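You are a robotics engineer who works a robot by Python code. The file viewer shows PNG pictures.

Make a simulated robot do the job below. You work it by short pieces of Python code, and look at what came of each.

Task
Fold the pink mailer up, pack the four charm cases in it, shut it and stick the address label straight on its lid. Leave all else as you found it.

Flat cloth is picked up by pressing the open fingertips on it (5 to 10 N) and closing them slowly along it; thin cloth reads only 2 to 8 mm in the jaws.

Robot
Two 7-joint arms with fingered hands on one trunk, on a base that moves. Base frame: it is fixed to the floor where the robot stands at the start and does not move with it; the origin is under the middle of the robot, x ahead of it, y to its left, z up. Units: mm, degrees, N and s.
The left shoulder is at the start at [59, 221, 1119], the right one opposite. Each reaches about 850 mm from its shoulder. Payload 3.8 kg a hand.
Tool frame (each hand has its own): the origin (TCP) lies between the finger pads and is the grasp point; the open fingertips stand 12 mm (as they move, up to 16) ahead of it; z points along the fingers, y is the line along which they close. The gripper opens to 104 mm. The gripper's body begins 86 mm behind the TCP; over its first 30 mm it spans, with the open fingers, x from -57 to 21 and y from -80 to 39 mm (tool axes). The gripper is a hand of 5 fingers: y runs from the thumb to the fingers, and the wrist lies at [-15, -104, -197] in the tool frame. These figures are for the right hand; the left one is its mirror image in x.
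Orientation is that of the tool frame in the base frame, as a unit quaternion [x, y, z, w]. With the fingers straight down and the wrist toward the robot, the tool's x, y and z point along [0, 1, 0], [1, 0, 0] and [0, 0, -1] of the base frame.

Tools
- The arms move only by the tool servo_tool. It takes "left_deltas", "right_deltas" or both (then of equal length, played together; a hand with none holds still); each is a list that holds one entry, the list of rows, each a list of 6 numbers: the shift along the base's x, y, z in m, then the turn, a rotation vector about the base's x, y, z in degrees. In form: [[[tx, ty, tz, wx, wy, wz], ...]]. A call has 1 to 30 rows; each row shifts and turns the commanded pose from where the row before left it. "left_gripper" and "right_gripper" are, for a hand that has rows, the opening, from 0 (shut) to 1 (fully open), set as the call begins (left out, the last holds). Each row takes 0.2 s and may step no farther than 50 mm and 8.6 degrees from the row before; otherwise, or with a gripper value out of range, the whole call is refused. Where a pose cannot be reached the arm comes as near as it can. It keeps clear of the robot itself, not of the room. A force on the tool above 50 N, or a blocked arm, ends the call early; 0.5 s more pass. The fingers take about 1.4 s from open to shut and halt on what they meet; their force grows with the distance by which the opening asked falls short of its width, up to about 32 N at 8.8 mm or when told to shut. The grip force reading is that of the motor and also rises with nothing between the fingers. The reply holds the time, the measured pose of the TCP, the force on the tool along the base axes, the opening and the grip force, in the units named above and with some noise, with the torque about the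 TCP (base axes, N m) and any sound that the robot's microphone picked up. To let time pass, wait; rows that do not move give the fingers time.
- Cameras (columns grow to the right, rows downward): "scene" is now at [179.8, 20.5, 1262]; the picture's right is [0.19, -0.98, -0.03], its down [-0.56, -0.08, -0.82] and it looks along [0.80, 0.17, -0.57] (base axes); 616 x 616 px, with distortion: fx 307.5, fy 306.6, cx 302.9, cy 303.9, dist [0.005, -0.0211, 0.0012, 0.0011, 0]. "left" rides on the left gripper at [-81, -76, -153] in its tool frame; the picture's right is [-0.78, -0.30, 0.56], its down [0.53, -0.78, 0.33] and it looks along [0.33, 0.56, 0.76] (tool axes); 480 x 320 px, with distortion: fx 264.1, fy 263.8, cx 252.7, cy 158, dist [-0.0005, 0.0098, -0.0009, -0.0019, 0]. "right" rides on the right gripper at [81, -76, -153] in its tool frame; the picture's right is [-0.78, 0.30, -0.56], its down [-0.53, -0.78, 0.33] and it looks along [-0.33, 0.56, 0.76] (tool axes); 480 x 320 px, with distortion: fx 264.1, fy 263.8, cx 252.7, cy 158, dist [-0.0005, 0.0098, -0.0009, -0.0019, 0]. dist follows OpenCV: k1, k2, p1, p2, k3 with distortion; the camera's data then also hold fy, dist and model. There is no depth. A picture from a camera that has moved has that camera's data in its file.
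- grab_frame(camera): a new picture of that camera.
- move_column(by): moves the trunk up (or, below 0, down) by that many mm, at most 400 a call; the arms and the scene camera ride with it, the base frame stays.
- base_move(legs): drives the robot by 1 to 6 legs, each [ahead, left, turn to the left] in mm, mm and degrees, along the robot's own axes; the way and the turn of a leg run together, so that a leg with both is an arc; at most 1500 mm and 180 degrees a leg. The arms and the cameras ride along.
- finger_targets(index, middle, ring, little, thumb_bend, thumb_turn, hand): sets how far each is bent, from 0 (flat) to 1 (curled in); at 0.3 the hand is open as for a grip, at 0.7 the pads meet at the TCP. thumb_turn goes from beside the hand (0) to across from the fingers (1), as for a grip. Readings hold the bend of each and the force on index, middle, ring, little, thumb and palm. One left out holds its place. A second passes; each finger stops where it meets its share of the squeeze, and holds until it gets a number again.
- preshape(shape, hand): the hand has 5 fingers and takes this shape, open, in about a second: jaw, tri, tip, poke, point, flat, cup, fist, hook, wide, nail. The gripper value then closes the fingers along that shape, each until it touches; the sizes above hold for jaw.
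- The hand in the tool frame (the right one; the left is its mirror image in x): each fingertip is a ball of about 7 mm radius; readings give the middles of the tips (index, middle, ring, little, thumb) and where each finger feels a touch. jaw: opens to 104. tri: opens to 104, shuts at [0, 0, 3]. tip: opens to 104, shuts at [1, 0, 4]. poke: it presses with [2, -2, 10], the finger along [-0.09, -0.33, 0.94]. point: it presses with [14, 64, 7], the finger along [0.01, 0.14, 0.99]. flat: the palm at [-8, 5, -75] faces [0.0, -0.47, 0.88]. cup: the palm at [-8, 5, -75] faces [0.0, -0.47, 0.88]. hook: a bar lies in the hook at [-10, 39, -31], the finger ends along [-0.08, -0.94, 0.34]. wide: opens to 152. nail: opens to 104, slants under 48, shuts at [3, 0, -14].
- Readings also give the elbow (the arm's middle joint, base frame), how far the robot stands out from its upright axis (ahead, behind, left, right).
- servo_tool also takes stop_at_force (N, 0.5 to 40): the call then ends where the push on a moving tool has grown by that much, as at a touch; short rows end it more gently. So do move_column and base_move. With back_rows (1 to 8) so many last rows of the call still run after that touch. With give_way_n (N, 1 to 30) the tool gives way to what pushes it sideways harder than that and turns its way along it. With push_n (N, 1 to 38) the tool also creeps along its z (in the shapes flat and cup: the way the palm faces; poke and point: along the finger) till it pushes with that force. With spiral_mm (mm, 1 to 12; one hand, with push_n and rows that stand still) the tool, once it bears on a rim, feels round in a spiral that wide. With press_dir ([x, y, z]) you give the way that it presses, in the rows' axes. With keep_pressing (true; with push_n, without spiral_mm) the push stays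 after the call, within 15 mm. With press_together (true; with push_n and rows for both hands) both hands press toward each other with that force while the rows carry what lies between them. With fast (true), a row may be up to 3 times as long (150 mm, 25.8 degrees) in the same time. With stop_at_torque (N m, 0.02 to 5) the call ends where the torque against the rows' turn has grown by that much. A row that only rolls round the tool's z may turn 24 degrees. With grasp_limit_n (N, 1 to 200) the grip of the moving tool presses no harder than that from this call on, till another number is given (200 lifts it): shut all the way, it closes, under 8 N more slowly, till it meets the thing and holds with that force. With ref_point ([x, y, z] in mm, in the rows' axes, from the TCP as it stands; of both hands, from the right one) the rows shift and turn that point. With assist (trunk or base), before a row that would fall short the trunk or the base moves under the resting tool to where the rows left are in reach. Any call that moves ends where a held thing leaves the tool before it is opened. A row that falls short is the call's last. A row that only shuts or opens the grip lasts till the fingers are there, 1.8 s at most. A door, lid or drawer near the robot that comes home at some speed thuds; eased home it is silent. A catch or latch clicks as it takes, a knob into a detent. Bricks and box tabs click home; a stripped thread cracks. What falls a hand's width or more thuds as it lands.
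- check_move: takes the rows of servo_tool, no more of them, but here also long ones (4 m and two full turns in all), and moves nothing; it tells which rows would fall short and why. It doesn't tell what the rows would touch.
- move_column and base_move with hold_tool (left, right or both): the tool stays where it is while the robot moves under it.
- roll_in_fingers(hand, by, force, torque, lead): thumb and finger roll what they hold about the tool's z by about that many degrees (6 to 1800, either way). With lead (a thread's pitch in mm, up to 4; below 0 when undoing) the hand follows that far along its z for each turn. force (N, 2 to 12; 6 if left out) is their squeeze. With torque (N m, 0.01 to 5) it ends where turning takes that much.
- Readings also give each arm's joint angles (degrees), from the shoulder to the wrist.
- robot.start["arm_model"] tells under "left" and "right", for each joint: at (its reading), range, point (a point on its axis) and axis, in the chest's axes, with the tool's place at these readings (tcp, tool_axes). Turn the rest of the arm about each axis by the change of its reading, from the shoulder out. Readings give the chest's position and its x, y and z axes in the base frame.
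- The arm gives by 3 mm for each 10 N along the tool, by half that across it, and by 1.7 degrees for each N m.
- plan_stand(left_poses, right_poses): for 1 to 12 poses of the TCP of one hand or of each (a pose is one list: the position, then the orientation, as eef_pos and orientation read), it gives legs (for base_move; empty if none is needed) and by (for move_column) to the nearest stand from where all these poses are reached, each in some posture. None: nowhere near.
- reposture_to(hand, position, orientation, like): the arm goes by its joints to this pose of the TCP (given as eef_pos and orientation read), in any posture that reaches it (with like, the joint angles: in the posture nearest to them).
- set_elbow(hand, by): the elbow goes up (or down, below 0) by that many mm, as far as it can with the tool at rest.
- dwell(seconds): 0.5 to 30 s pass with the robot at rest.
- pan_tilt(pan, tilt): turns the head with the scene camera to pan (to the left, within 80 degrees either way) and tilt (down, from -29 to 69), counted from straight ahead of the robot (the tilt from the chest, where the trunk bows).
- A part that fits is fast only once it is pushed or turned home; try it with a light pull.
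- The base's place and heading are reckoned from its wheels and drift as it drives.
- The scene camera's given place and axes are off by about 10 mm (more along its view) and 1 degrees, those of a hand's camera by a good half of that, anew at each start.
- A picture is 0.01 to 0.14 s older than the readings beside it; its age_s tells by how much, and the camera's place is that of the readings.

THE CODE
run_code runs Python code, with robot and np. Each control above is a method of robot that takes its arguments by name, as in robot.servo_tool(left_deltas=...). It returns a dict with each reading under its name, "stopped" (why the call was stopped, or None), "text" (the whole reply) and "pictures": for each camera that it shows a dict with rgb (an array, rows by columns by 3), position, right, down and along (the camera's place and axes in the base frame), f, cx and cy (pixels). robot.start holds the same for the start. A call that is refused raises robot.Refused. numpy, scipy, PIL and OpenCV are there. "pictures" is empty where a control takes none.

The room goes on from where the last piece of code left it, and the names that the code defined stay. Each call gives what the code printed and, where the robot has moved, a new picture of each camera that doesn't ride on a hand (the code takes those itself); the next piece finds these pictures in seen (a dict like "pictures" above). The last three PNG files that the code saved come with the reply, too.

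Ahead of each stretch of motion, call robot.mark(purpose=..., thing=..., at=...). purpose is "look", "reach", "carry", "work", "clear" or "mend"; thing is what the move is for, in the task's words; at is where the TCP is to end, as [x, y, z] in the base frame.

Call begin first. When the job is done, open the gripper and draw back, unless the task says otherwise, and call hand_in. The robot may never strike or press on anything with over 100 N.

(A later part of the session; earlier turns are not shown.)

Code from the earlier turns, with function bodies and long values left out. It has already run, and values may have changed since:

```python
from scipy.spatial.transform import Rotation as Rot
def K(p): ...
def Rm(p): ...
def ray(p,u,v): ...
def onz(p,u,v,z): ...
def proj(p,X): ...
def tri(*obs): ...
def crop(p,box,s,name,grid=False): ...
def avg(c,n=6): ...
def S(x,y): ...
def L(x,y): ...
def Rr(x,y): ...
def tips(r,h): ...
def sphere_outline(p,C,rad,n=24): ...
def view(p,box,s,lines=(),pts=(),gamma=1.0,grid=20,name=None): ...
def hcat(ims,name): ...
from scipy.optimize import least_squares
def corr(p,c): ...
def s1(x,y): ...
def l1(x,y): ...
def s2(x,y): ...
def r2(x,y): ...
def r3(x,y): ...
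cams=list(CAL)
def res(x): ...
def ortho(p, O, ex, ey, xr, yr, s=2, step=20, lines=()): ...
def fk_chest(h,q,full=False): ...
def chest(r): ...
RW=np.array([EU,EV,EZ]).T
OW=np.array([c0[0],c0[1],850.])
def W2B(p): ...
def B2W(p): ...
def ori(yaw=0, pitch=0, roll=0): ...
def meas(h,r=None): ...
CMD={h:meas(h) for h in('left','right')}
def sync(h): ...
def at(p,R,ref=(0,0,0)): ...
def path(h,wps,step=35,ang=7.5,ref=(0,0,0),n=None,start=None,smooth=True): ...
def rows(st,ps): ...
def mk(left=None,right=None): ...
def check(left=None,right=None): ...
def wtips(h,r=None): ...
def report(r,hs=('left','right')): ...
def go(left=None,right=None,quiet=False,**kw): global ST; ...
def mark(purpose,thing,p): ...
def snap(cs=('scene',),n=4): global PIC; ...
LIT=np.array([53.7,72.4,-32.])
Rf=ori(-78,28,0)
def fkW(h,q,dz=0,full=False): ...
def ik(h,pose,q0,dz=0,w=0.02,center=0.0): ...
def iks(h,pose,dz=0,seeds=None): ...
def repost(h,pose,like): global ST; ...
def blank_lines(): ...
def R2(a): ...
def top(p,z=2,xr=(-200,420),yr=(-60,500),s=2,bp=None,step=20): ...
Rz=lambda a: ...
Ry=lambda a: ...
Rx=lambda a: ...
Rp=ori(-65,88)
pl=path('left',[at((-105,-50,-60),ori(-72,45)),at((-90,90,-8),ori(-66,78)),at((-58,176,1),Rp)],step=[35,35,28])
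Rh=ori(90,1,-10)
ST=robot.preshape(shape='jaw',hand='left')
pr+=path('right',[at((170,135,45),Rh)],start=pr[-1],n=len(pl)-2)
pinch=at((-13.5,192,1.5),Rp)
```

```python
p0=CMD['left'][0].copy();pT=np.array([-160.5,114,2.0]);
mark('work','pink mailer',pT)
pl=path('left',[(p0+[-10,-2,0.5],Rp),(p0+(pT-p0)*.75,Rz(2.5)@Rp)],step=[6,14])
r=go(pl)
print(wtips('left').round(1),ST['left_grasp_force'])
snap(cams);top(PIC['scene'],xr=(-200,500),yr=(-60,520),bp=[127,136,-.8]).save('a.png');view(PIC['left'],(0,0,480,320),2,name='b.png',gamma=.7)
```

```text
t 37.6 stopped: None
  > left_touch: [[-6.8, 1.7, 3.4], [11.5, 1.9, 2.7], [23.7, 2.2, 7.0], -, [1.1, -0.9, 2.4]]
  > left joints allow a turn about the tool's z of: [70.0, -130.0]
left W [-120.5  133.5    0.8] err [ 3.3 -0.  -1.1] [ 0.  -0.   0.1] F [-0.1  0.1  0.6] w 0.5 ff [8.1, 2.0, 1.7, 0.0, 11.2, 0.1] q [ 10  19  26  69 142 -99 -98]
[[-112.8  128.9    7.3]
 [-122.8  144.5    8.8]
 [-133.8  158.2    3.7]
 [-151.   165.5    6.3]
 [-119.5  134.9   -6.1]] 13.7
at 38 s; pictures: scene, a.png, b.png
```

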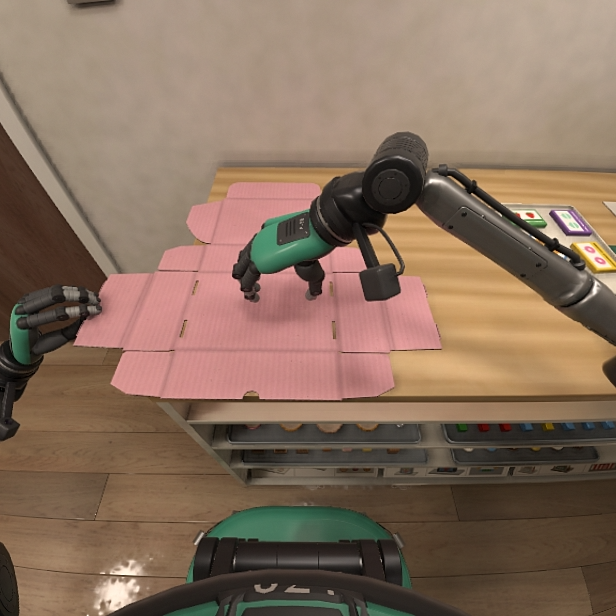

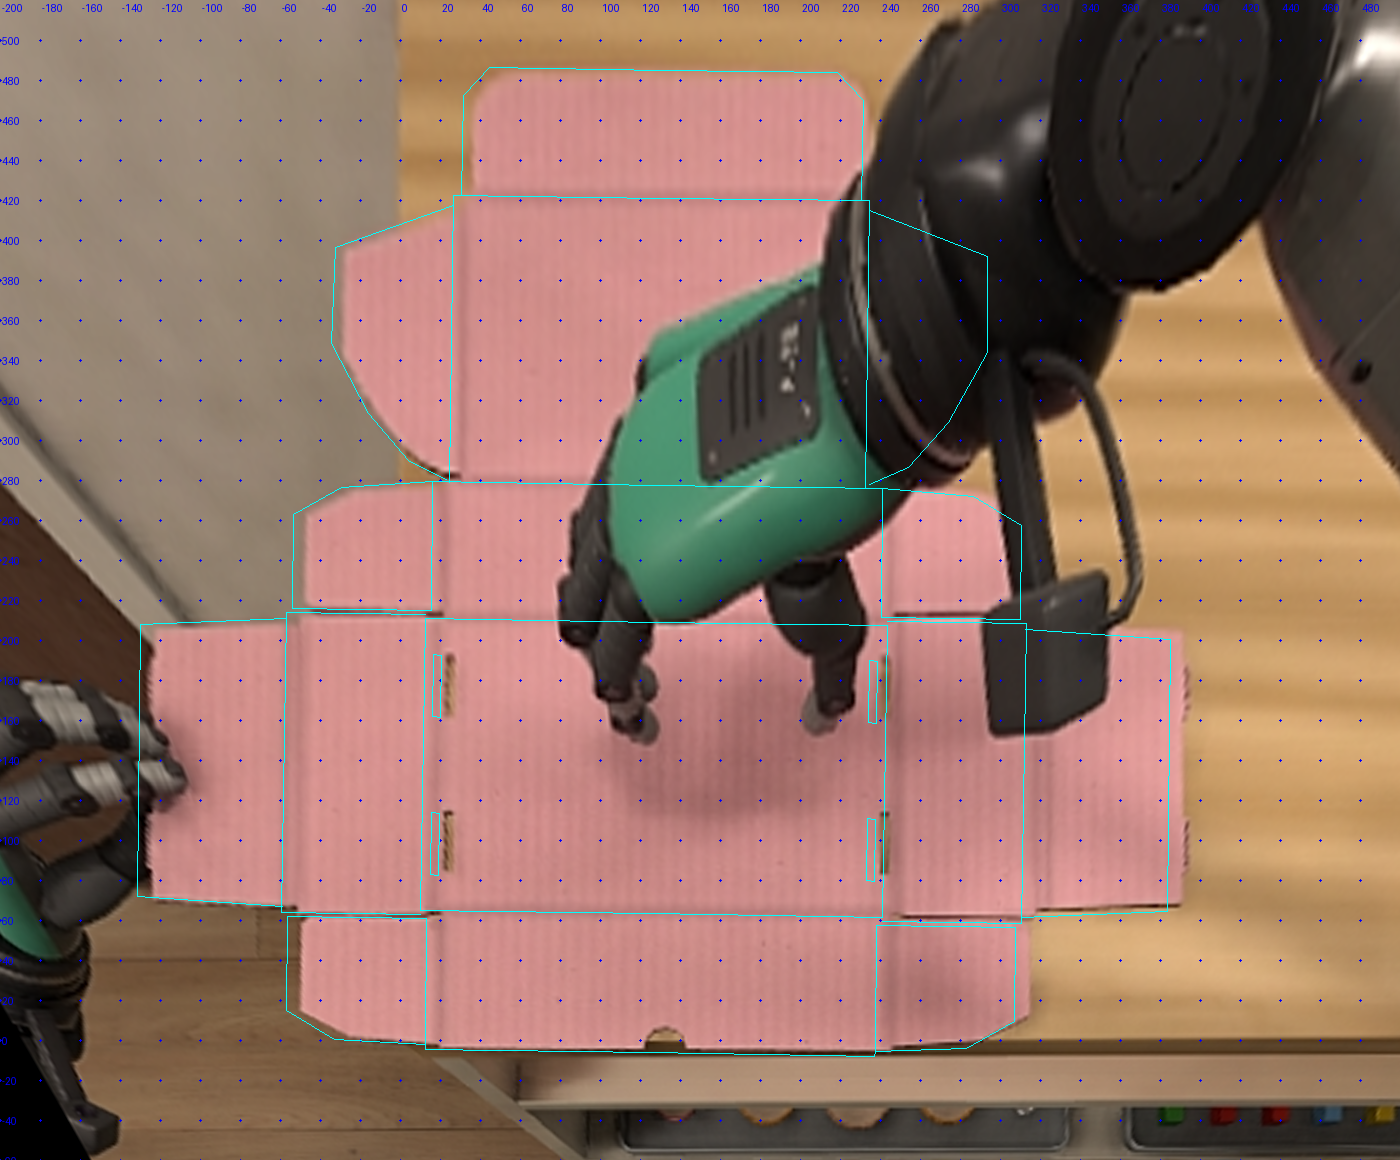

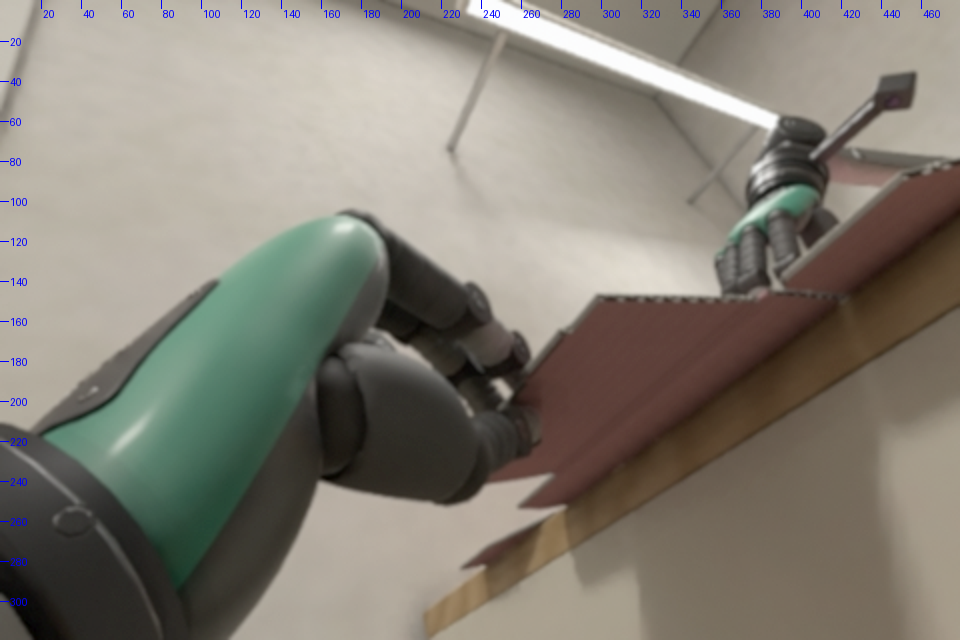

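```python
p0=CMD['left'][0].copy()
mark('work','pink mailer',p0+[-43,-18,0])
pl=path('left',[(p0+[-43.5,-19,0.5],Rz(2.9)@Rp)],step=12)
Rh=ori(90,0.5,-10)
pr=path('right',[at((142,125,22),Rh)],n=len(pl))
r=go(pl,pr,quiet=True)
mark('reach','pink mailer',(142,125,14))
r=go(right=path('right',[at((142,125,17),Rh)],n=3)+[at((142,125,17),Rh)]*2,push_n=10,press_dir=[0,0,-1],keep_pressing=True)
report(ST,['left'])
print(wtips('right').round(1))
snap(cams);top(PIC['scene'],xr=(-200,400),yr=(-60,500),bp=[90,120,0]).save('a.png')
```

```text
t 40.4 stopped: None
  > left_mean force: [0.35, 0.29, 0.32]
  > left_touch: [[-7.0, 1.5, 3.7], [11.6, 2.5, 2.9], [25.5, 1.9, 7.0], -, [2.0, -0.6, 2.7]]
  > right_mean force: [-0.06, -0.97, 11.96]
  > right_touch: [[9.3, 41.2, 11.3], -, -, -, [2.7, -44.6, 11.2]]
  > right joints allow a turn about the tool's z of: [120.0, -170.0]
right W [142.2 123.4  15.3] err [ 0.2 -1.6 -1.7] [0.1 0.5 0.1] F [ 1.5  0.  10. ] w 62.8 ff [5.3, 0.0, 0.0, 0.0, 5.6, 0.1] q [ 61  29 -59 114  66 -71 -24]
t 40.4 stopped: None
  > left_mean force: [0.35, 0.29, 0.32]
  > left_touch: [[-7.0, 1.5, 3.7], [11.6, 2.5, 2.9], [25.5, 1.9, 7.0], -, [2.0, -0.6, 2.7]]
  > right_mean force: [-0.06, -0.97, 11.96]
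  > right_touch: [[9.3, 41.2, 11.3], -, -, -, [2.7, -44.6, 11.2]]
  > right joints allow a turn about the tool's z of: [120.0, -170.0]
left W [-164.3  111.7    0.6] err [ 2.9 -2.8 -1.8] [ 0.1 -0.   0.3] F [-0.5 -1.2  0. ] w 1.5 ff [7.3, 1.9, 2.4, 0.0, 11.2, 0.0] q [  10   23   29   64  144 -104  -97]
[[102.7 118.   10.9]
 [103.6 135.6  14. ]
 [102.5 149.7  20.3]
 [100.6 162.1  35.9]
 [181.8 125.4  11.5]]
at 40 s; pictures: scene, a.png
```

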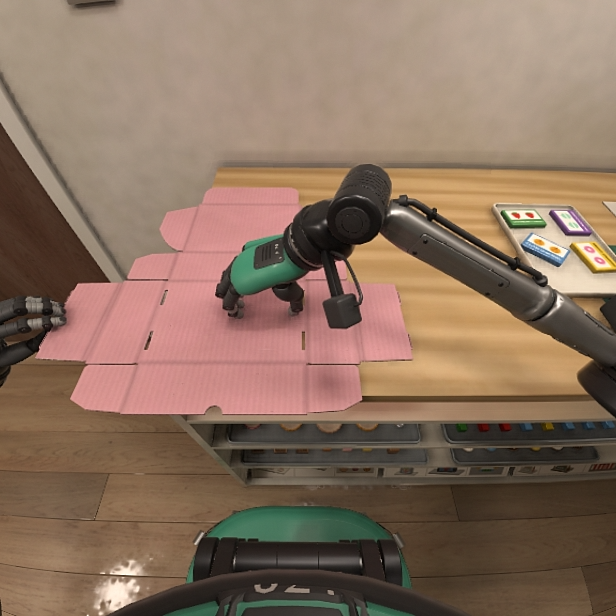

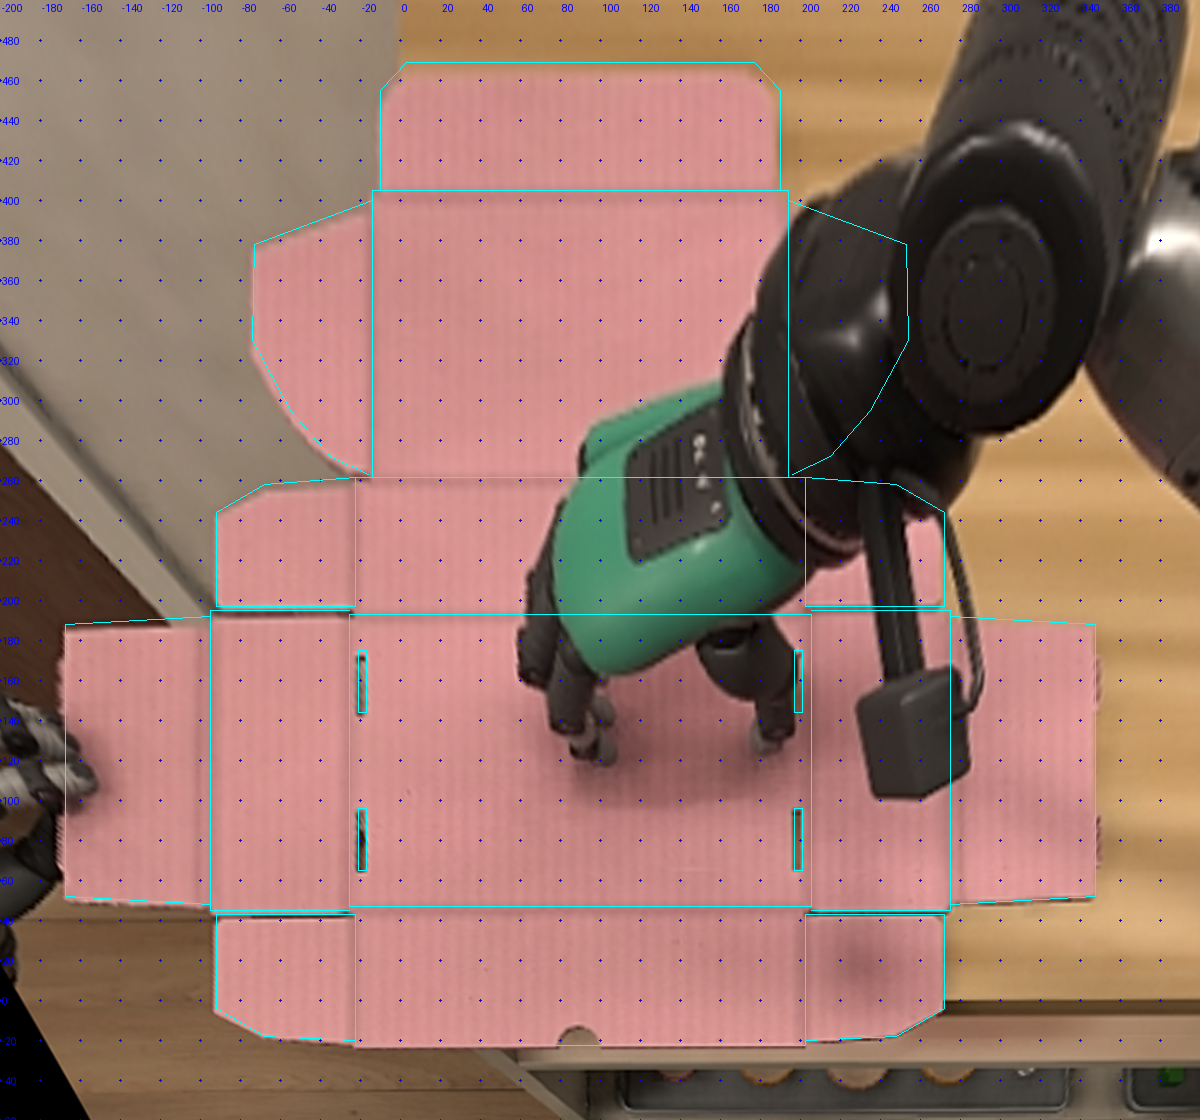

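```python
BC=np.array([89.5,118.5])
sync('left')
p0,R0=CMD['left']
stage=at((8,-16,-24),Rf,LIT)
pl=[(p0,R0)]*2+path('left',[(p0+[-30,-14,0],R0),at((-192,-40,-45),ori(-70,60)),at((-115,-78,-86),ori(-77,32)),stage],step=[14,35,35,30])
check(pl)
mark('reach','front wall of the pink mailer',stage[0])
r=go(pl,left_gripper=0.4,grasp_limit_n=200)
ST=robot.preshape(shape='flat',hand='left');report(ST)
print(wtips('left').round(1),ST['left_fingertips'])
snap(cams);top(PIC['scene'],xr=(-200,400),yr=(-160,400),bp=[*BC,0]).save('a.png');view(PIC['left'],(0,0,480,320),2,name='b.png',gamma=.7)
```

```text
CHECK every row is in reach
left fingertips at the last pose, as now bent (base frame): [[335.0, 598.0, 763.0], [351.0, 603.0, 765.0], [366.0, 613.0, 765.0], [379.0, 622.0, 777.0], [339.0, 612.0, 759.0]]
t 45.3 stopped: None
  > right_touch: [[10.1, 42.3, 11.7], -, -, -, [4.1, -45.1, 11.1]]
  > left joints allow a turn about the tool's z of: [140.0, -60.0]
left W [-27.6 -76.4 -84.4] err [1.  2.3 1.8] [ 0.   0.2 -0.1] F [-0.5  0.3 -0.5] w 41.4 ff [0.0, 0.1, 0.1, 0.0, 0.0, 0.0] q [-40  26  29 128 103 -82 -90]
t 46.2 stopped: None
  > right_touch: [[10.7, 42.1, 10.9], -, -, -, [3.9, -45.2, 10.5]]
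left W [-28.2 -76.1 -84.9] err [0.5 2.6 1.3] [ 0.1  0.1 -0.2] F [-0.5 -0.1  0. ] w 96.0 ff [0.0, 0.0, 0.0, 0.1, 0.0, 0.0] q [-40  26  29 128 103 -82 -90]
right W [141.9 123.8  15.7] err [-0.1 -1.2 -1.3] [0.1 0.3 0.1] F [-0.8  0.4 10.6] w 63.2 ff [4.0, 0.0, 0.0, 0.1, 6.2, 0.0] q [ 61  29 -59 114  66 -71 -24]
[[  45.   -72.9  -20.9]
 [  51.   -48.3  -23.7]
 [  38.   -29.5  -22.1]
 [   9.1  -13.7  -22.2]
 [   7.2 -114.7  -18.2]] [[-11.8, 93.9, -22.7], [11.0, 102.2, -15.1], [32.1, 95.1, -20.6], [53.5, 72.9, -32.2], [-45.0, 54.9, -46.4]]
at 46 s; pictures: scene, a.png, b.png
```

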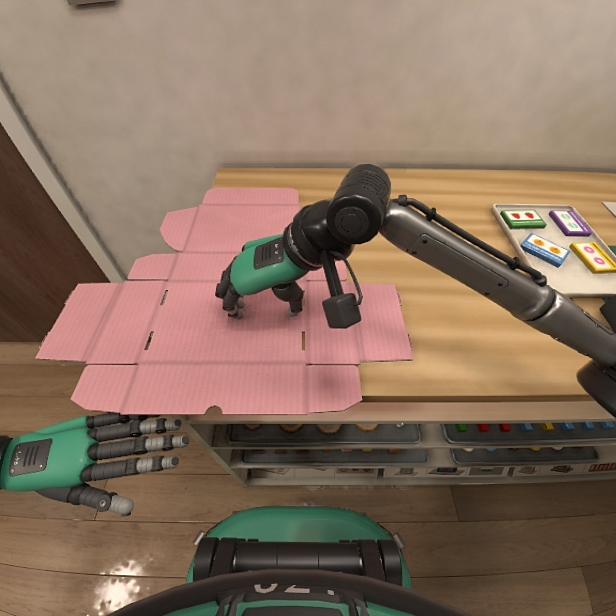

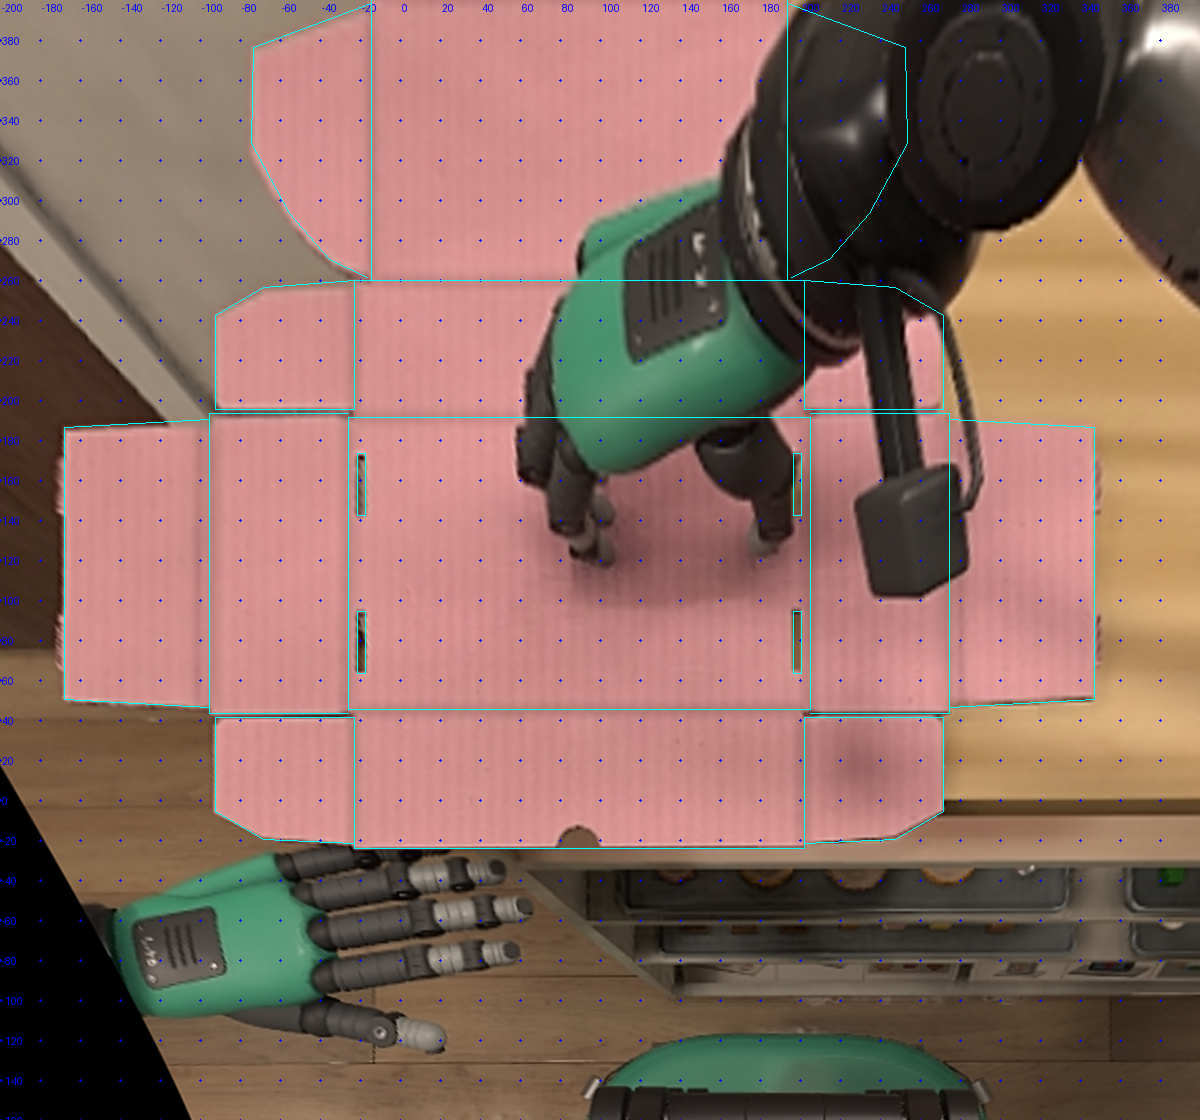

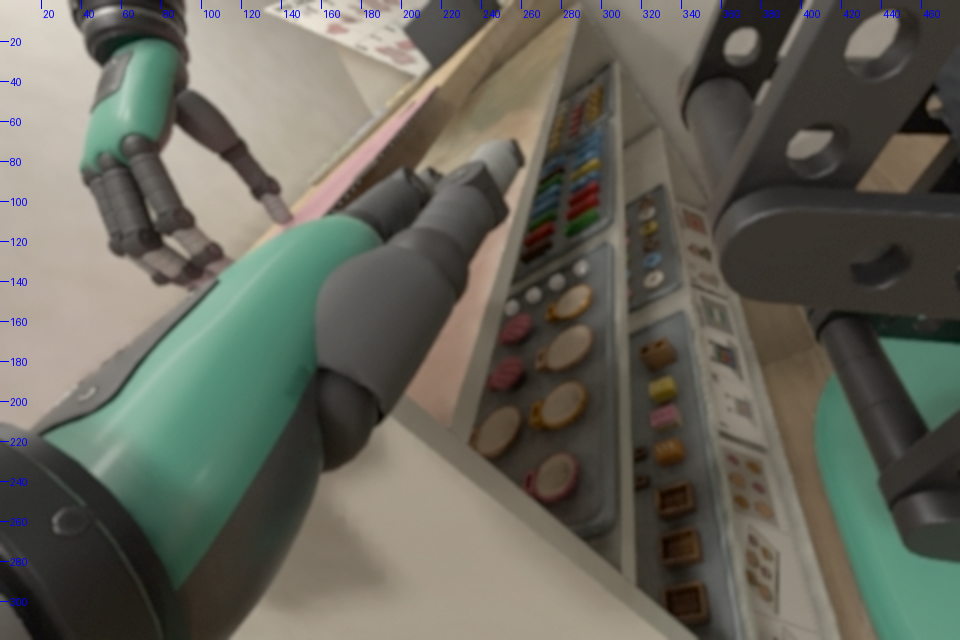

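```python
sync('left');CMD['left']=(CMD['left'][0],Rf)
def fw(th,r=56,off=7.5,u=9):
    t=np.radians(th);return (u,BC[1]-73-r*np.cos(t)-off*np.sin(t),1.5+r*np.sin(t)-off*np.cos(t))
wp=[at(fw(0,60),Rf,LIT)]+[at(fw(t,np.interp(t,[0,45],[60,56])),Rf,LIT) for t in range(10,111,10)]
pl=path('left',wp,ref=LIT,step=9)
check(pl)
mark('work','front wall of the pink mailer',pl[-1][0])
r=go(pl)
print(wtips('left').round(1))
snap(cams);view(PIC['scene'],(20,200,420,440),3,name='a.png');view(PIC['left'],(0,0,480,320),2,name='b.png',gamma=.7);view(PIC['right'],(0,0,480,320),2,name='c.png',gamma=.7)
```

```text
CHECK every row is in reach
left fingertips at the last pose, as now bent (base frame): [[422.0, 543.0, 907.0], [448.0, 540.0, 904.0], [464.0, 556.0, 906.0], [477.0, 586.0, 906.0], [376.0, 576.0, 912.0]]
t 49.7 stopped: None
  > right_touch: [[9.8, 40.8, 10.8], -, -, -, [3.7, -45.9, 11.3]]
  > left joints allow a turn about the tool's z of: [150.0, -40.0]
left W [-28.7  -7.4  -7.1] err [-1.  -2.3 -1.5] [ 0.1  0.1 -0.3] F [-0.1  0.   0.6] w 0.0 ff [0.0, 0.0, 0.2, 0.0, 0.1, 0.1] q [-27  36  30 130 109 -81 -73]
[[ 46.5  -3.7  61. ]
 [ 51.5  20.   60. ]
 [ 39.4  39.5  60.6]
 [  8.8  56.2  61.3]
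 [  6.  -42.5  60.7]]
at 50 s; pictures: scene, a.png, b.png, c.png
```

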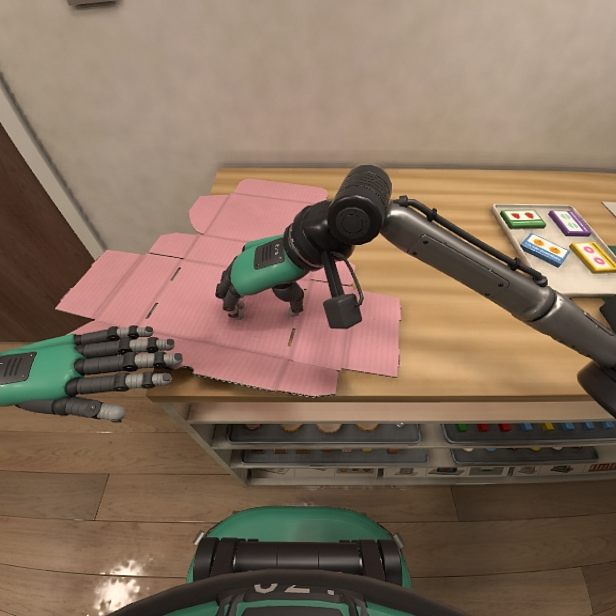

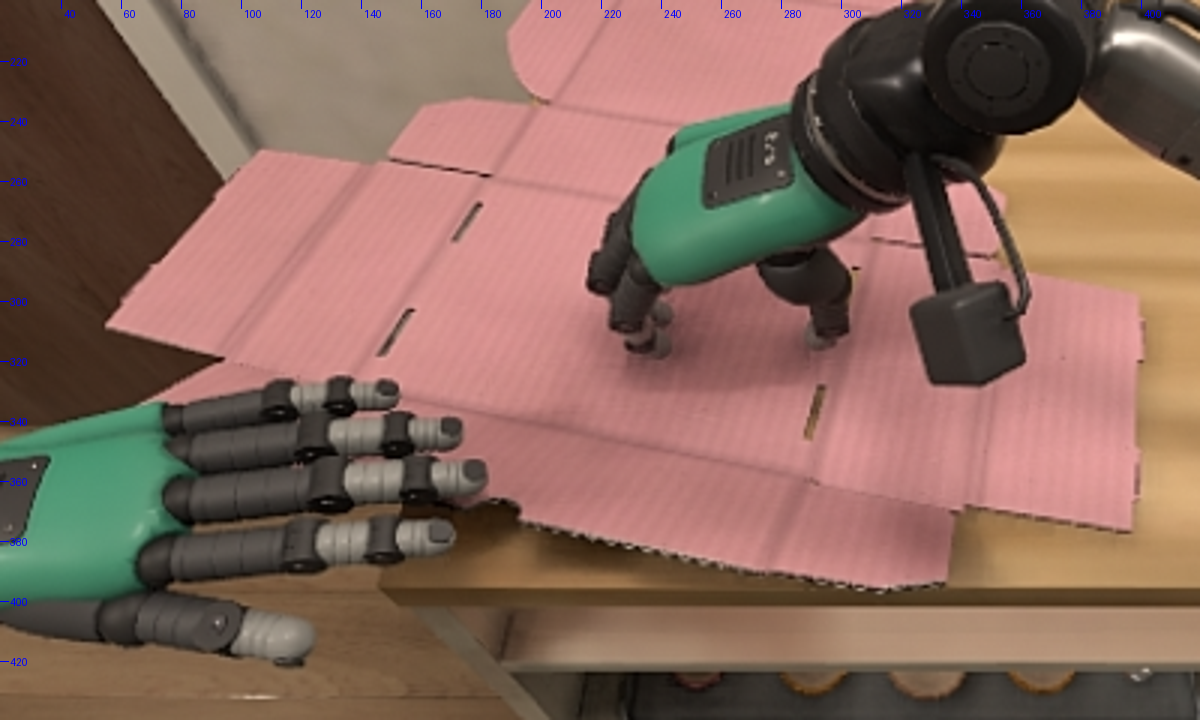

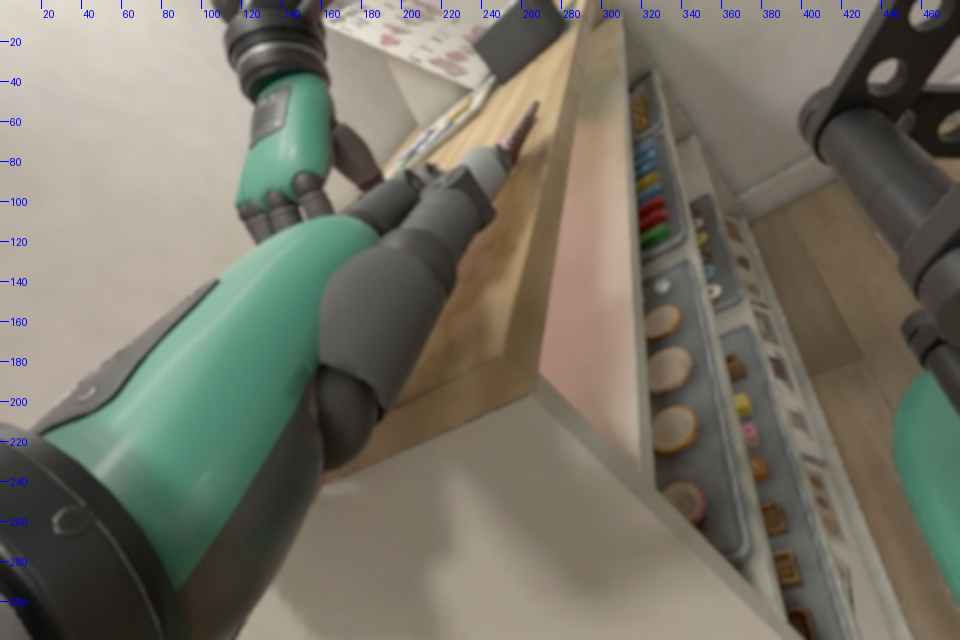

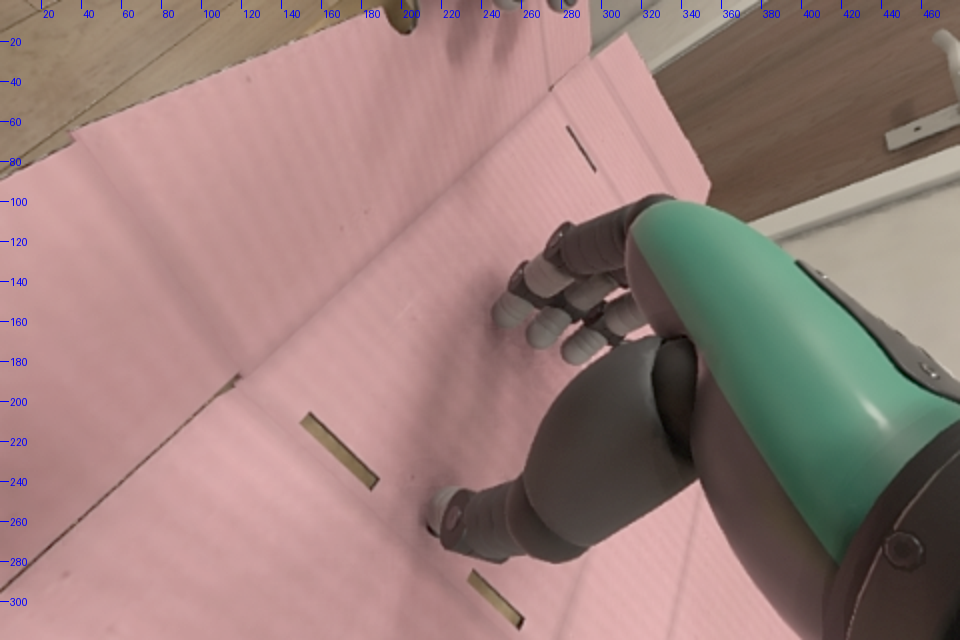

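```python
Z0=1.5
def hinge(T,p,axis,ang):
    R=Rot.from_rotvec(np.array(axis,float)*np.radians(ang)).as_matrix();M=np.eye(4);M[:3,:3]=R;M[:3,3]=np.array(p,float)-R@np.array(p,float);return T@M
DEF=dict(u=0,v=0,rot=0,z=0,tx=0,ty=0,F=0,B=0,lid=0,tuck=0,**{k+s:0 for k in['eF','eB','o','t','i','d'] for s in 'LR'})
def frames(S):
    S={**DEF,**S};T=np.eye(4);T[:3,:3]=Rz(S['rot'])@Rx(S['tx'])@Ry(S['ty']);T[:3,3]=[S['u'],S['v'],Z0+S['z']];Fm={'floor':T}
    Fm['F']=hinge(T,(0,-73,0),(-1,0,0),S['F']);Fm['B']=hinge(T,(0,73,0),(1,0,0),S['B'])
    Fm['lid']=hinge(Fm['B'],(0,141.5,0),(1,0,0),S['lid']);Fm['tuck']=hinge(Fm['lid'],(0,285,0),(1,0,0),S['tuck'])
    for s,g in(('L',-1),('R',1)):
        a=(0,-g,0)
        Fm['eF'+s]=hinge(Fm['F'],(g*112.5,0,0),a,S['eF'+s]);Fm['eB'+s]=hinge(Fm['B'],(g*112.5,0,0),a,S['eB'+s])
        Fm['o'+s]=hinge(T,(g*115.5,0,0),a,S['o'+s]);Fm['t'+s]=hinge(Fm['o'+s],(g*185,0,0),a,S['t'+s]);Fm['i'+s]=hinge(Fm['t'+s],(g*191.5,0,0),a,S['i'+s])
        Fm['d'+s]=hinge(Fm['lid'],(g*104,0,0),a,S['d'+s])
    return Fm
POLY={'floor':[(-115.5,-73),(115.5,-73),(115.5,73),(-115.5,73)],'F':[(-112.5,-73),(-112.5,-142.5),(-11,-142.5),(-8,-134.5),(0,-131.5),(8,-134.5),(11,-142.5),(112.5,-142.5),(112.5,-73)],
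'B':[(-112.5,73),(-112.5,141.5),(112.5,141.5),(112.5,73)],'lid':[(-104,141.5),(-104,285),(104,285),(104,141.5)],'tuck':[(-100,285),(-100,333),(-96,344),(-85,349),(85,349),(96,344),(100,333),(100,285)]}
for s,g in(('L',-1),('R',1)):
    m=lambda P:[(g*a,b) for a,b in P]
    POLY['eF'+s]=m([(112.5,-77),(182,-77),(182,-124),(158,-138),(112.5,-140.5)]);POLY['eB'+s]=m([(112.5,77),(182,77),(182,124),(158,138),(112.5,140.5)])
    POLY['o'+s]=m([(115.5,-75),(185,-75),(185,75),(115.5,75)]);POLY['t'+s]=m([(185,-72),(191.5,-71.5),(191.5,71.5),(185,72)])
    POLY['i'+s]=m([(191.5,-71.5),(257.5,-68),(257.5,-54),(260,-53),(260,-26),(257.5,-25),(257.5,25),(260,26),(260,53),(257.5,54),(257.5,68),(191.5,71.5)])
    POLY['d'+s]=m([(104,280),(163,258),(164,210),(156,190),(145,174),(125,152),(104,142)])
def PT(Fm,k,a,b,c=0): return (Fm[k]@[a,b,c,1])[:3]
def model_lines(S):
    Fm=frames(S);Ls=[np.array([PT(Fm,k,*q) for q in P+P[:1]]) for k,P in POLY.items()]
    for g in(-1,1):
        for h in(-1,1):Ls.append(np.array([PT(Fm,'floor',g*a,h*b,.8) for a,b in[(107,24),(111,24),(111,55),(107,55),(107,24)]]))
    return Ls
def pw(p,Xw): return proj(p,OW+np.atleast_2d(Xw)@RW.T)
def overlay(p,S,box,s,name=None,gamma=1.,extra=()):
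    ls=[]
    for l in list(model_lines(S))+list(extra):
        l=np.array(l,float)
        for a,b in zip(l[:-1],l[1:]):
            X=np.linspace(a,b,6);c=(OW+X@RW.T-p['position'])@Rm(p);ok=(c[:,2]>10)&(np.hypot(c[:,0],c[:,1])<1.7*c[:,2])
            if ok.sum()>1: ls.append(pw(p,X[ok]))
    return view(p,box,s,ls,gamma=gamma,name=name)
def fit(S,free,obs):
    # obs: (picture,panel,a,b,u,v)
    def f(x):
        Fm=frames({**S,**dict(zip(free,x))});return np.concatenate([pw(p,PT(Fm,k,a,b))[0]-[u,v] for p,k,a,b,u,v in obs])
    s=least_squares(f,[{**DEF,**S}[k] for k in free]);print('rms',np.sqrt(np.mean(s.fun**2)).round(2),dict(zip(free,s.x.round(1).tolist())));return {**S,**dict(zip(free,s.x))}
ps,pr_=PIC['scene'],PIC['right']
A=lambda x,y:(20+x/3-.5,200+y/3-.5);H=lambda x,y:(x/2-.5,y/2-.5)
obs=[(ps,'floor',-109,55,*A(481,203)),(ps,'floor',-109,24,*A(455,241)),(ps,'floor',-109,-24,*A(411,310)),(ps,'floor',-109,-55,*A(381,355)),(ps,'floor',109,-24,*A(821,385)),(ps,'floor',109,-55,*A(809,438)),
(pr_,'floor',109,-55,*H(305,418)),(pr_,'floor',109,-24,*H(375,484)),(pr_,'floor',109,24,*H(470,573)),(pr_,'floor',109,55,*H(519,622)),(pr_,'floor',-109,-55,*H(567,126)),(pr_,'floor',-109,-24,*H(595,171)),
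(pr_,'F',112.5,-142.5,*H(70,130)),(ps,'F',112.5,-142.5,*A(765,570)),(ps,'F',11,-142.5,*A(521,520))]
SB=fit(dict(u=90,v=130,rot=-10,F=35),['u','v','rot','F'],obs)
overlay(ps,SB,(20,160,440,440),3,'a.png');overlay(pr_,SB,(0,0,480,320),2,'b.png')
```

```text
rms 1.18 {'u': 84.4, 'v': 145.4, 'rot': -12.2, 'F': 30.2}
at 50 s; pictures: a.png, b.png
```

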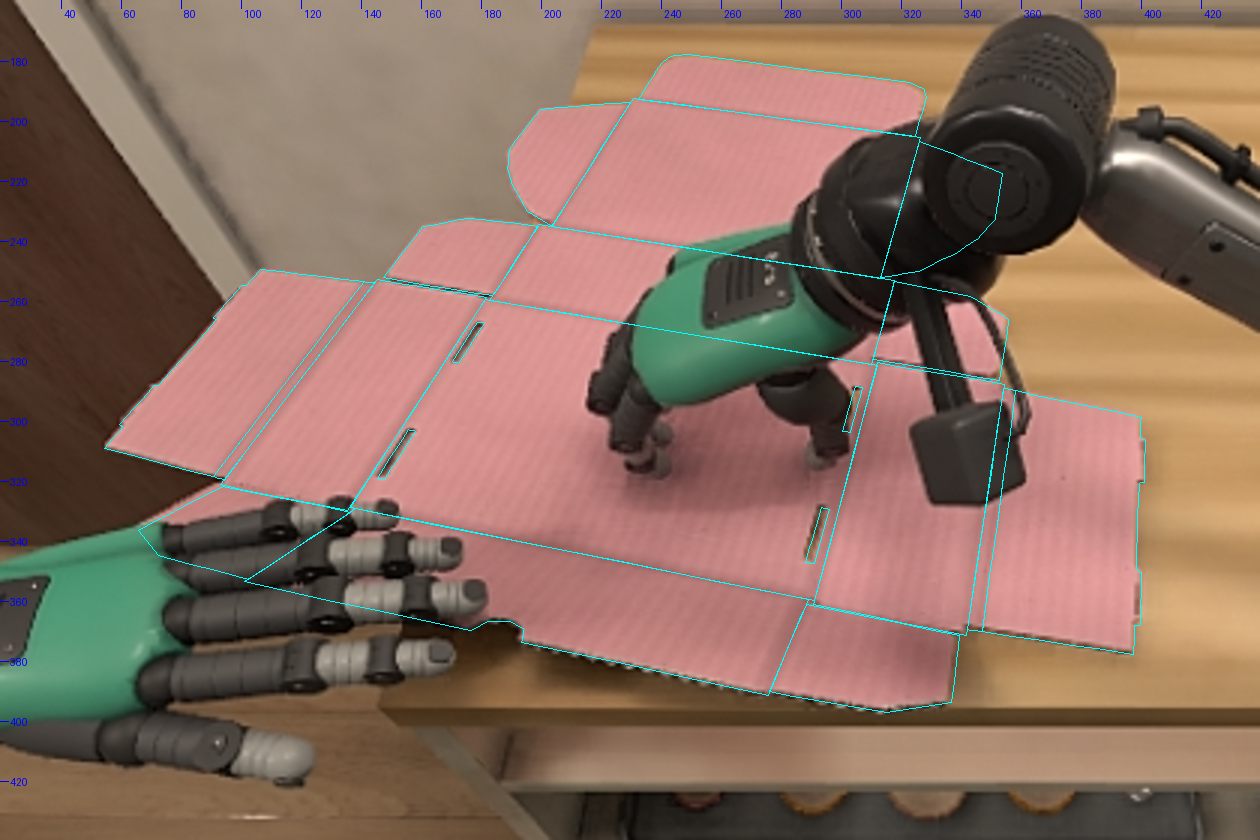

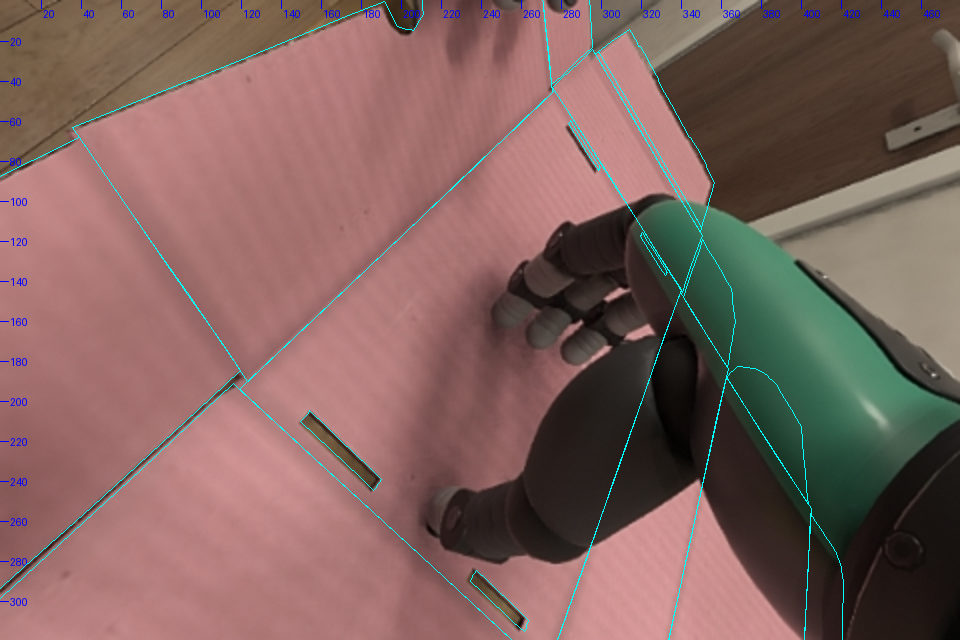

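```python
mark('mend','pink mailer',(-220,170,-20))
ST=robot.finger_targets(hand='left',thumb_turn=1.0,thumb_bend=1.0);report(ST)
print(wtips('left').round(1),ST['left_fingertips'],ST['left_bend'])
snap(cams);view(PIC['scene'],(0,260,240,460),4,name='a.png',gamma=.7);view(PIC['left'],(0,0,480,320),2,name='b.png',gamma=.7)
```

```text
t 51.0 stopped: None
  > left_mean force: [-0.24, 0.11, -0.01]
  > right_mean force: [-1.6, -1.63, 10.54]
  > right_touch: [[9.5, 41.4, 12.5], -, -, -, [3.5, -45.1, 10.8]]
left W [-28.4  -7.6  -7. ] err [-0.7 -2.5 -1.4] [ 0.1  0.1 -0.2] F [ 0.3 -0.7  0.5] w 50.2 ff [0.1, 0.0, 0.1, 0.0, 0.1, 0.0] q [-27  36  30 130 109 -81 -73]
right W [142.5 123.1  15.8] err [ 0.5 -1.9 -1.2] [-0.   0.7  0.2] F [ 2.4 -0.4 10.4] w 64.4 ff [7.6, 0.0, 0.0, 0.0, 3.6, 0.0] q [ 61  29 -59 114  67 -71 -24]
[[ 46.8  -3.7  61.1]
 [ 51.8  20.1  60. ]
 [ 39.6  39.5  60.6]
 [  8.9  56.1  61.4]
 [ -6.  -40.3  49.9]] [[-11.5, 97.6, -25.3], [10.7, 105.7, -19.8], [32.2, 99.0, -24.0], [54.8, 75.8, -37.1], [-36.5, 40.1, -43.2]] [0.0, 0.0, 0.0, 0.0, 1.0, 0.16]
at 51 s; pictures: scene, a.png, b.png
```

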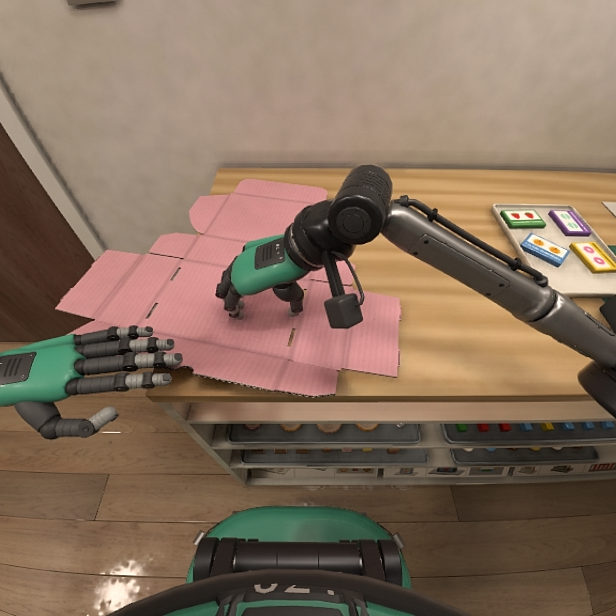

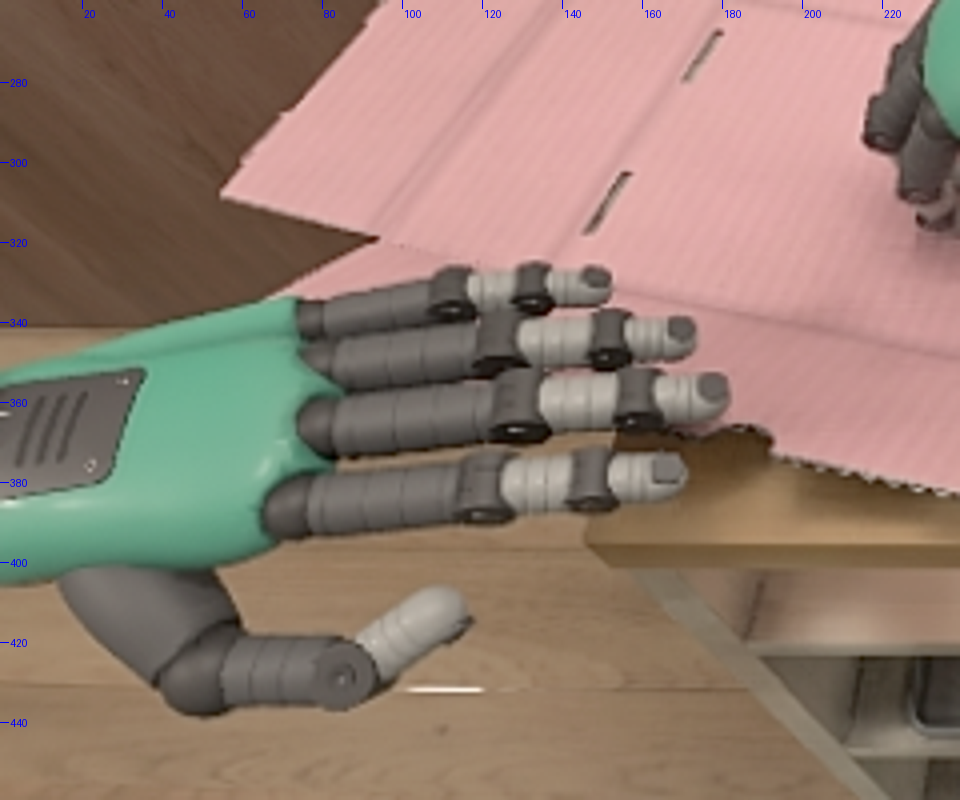

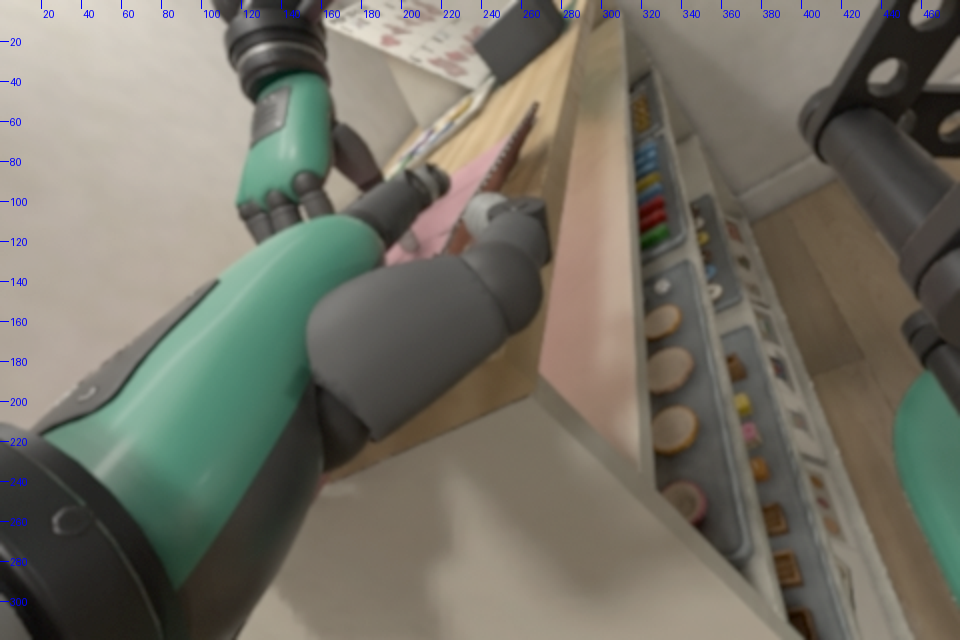

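```python
sync('left')
IDX=np.array([-11.5,97.,-25.])
Rq=ori(-74,2)
pl=path('left',[at((-50,130,85),ori(-76,15),IDX),at((-128,288,48),Rq,IDX)],ref=IDX,step=38)
check(pl)
mark('mend','pink mailer',pl[-1][0])
go(pl,quiet=True)
ST=robot.preshape(shape='jaw',hand='left')
ST=robot.finger_targets(hand='left',index=0,middle=0,ring=0,little=0,thumb_bend=1.0);report(ST)
print(wtips('left').round(1),ST['left_fingertips'],ST['left_bend'])
snap(cams);view(PIC['scene'],(0,140,240,340),4,name='a.png',gamma=.7);view(PIC['left'],(0,0,480,320),2,name='b.png',gamma=.7)
```

```text
CHECK every row is in reach
left fingertips at the last pose, as now bent (base frame): [[690.0, 752.0, 898.0], [715.0, 753.0, 894.0], [731.0, 769.0, 897.0], [743.0, 798.0, 910.0], [645.0, 796.0, 916.0]]
t 56.5 stopped: None
  > left_mean force: [-0.02, -0.4, 0.22]
  > right_mean force: [-1.64, 0.14, 9.73]
  > right_touch: [[9.8, 42.2, 11.3], -, -, -, [3.0, -44.9, 11.4]]
left W [-227.   274.    20.3] err [-3.4  1.5  0.7] [-0.1  0.   0.1] F [-0.2 -0.2 -1.2] w 44.9 ff [0.1, 0.1, 0.1, 0.0, 0.0, 0.0] q [ 67  47 -26  48  87 -97 -83]
right W [142.5 123.3  15.2] err [ 0.5 -1.7 -1.8] [-0.1  0.2  0.3] F [-0.7 -1.6 10. ] w 64.4 ff [4.9, 0.0, 0.0, 0.1, 6.0, 0.0] q [ 61  29 -59 114  66 -71 -24]
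[[-134.7  289.    46.3]
 [-132.2  313.8   41.1]
 [-144.2  331.1   46.2]
 [-172.8  344.6   55.1]
 [-189.6  270.7   54.6]] [[-11.3, 93.6, -22.8], [11.8, 102.7, -17.3], [31.8, 96.2, -22.6], [52.7, 72.8, -32.4], [-13.6, 36.1, -33.1]] [0.02, 0.02, 0.0, 0.04, 1.0, 0.66]
at 56 s; pictures: scene, a.png, b.png
```

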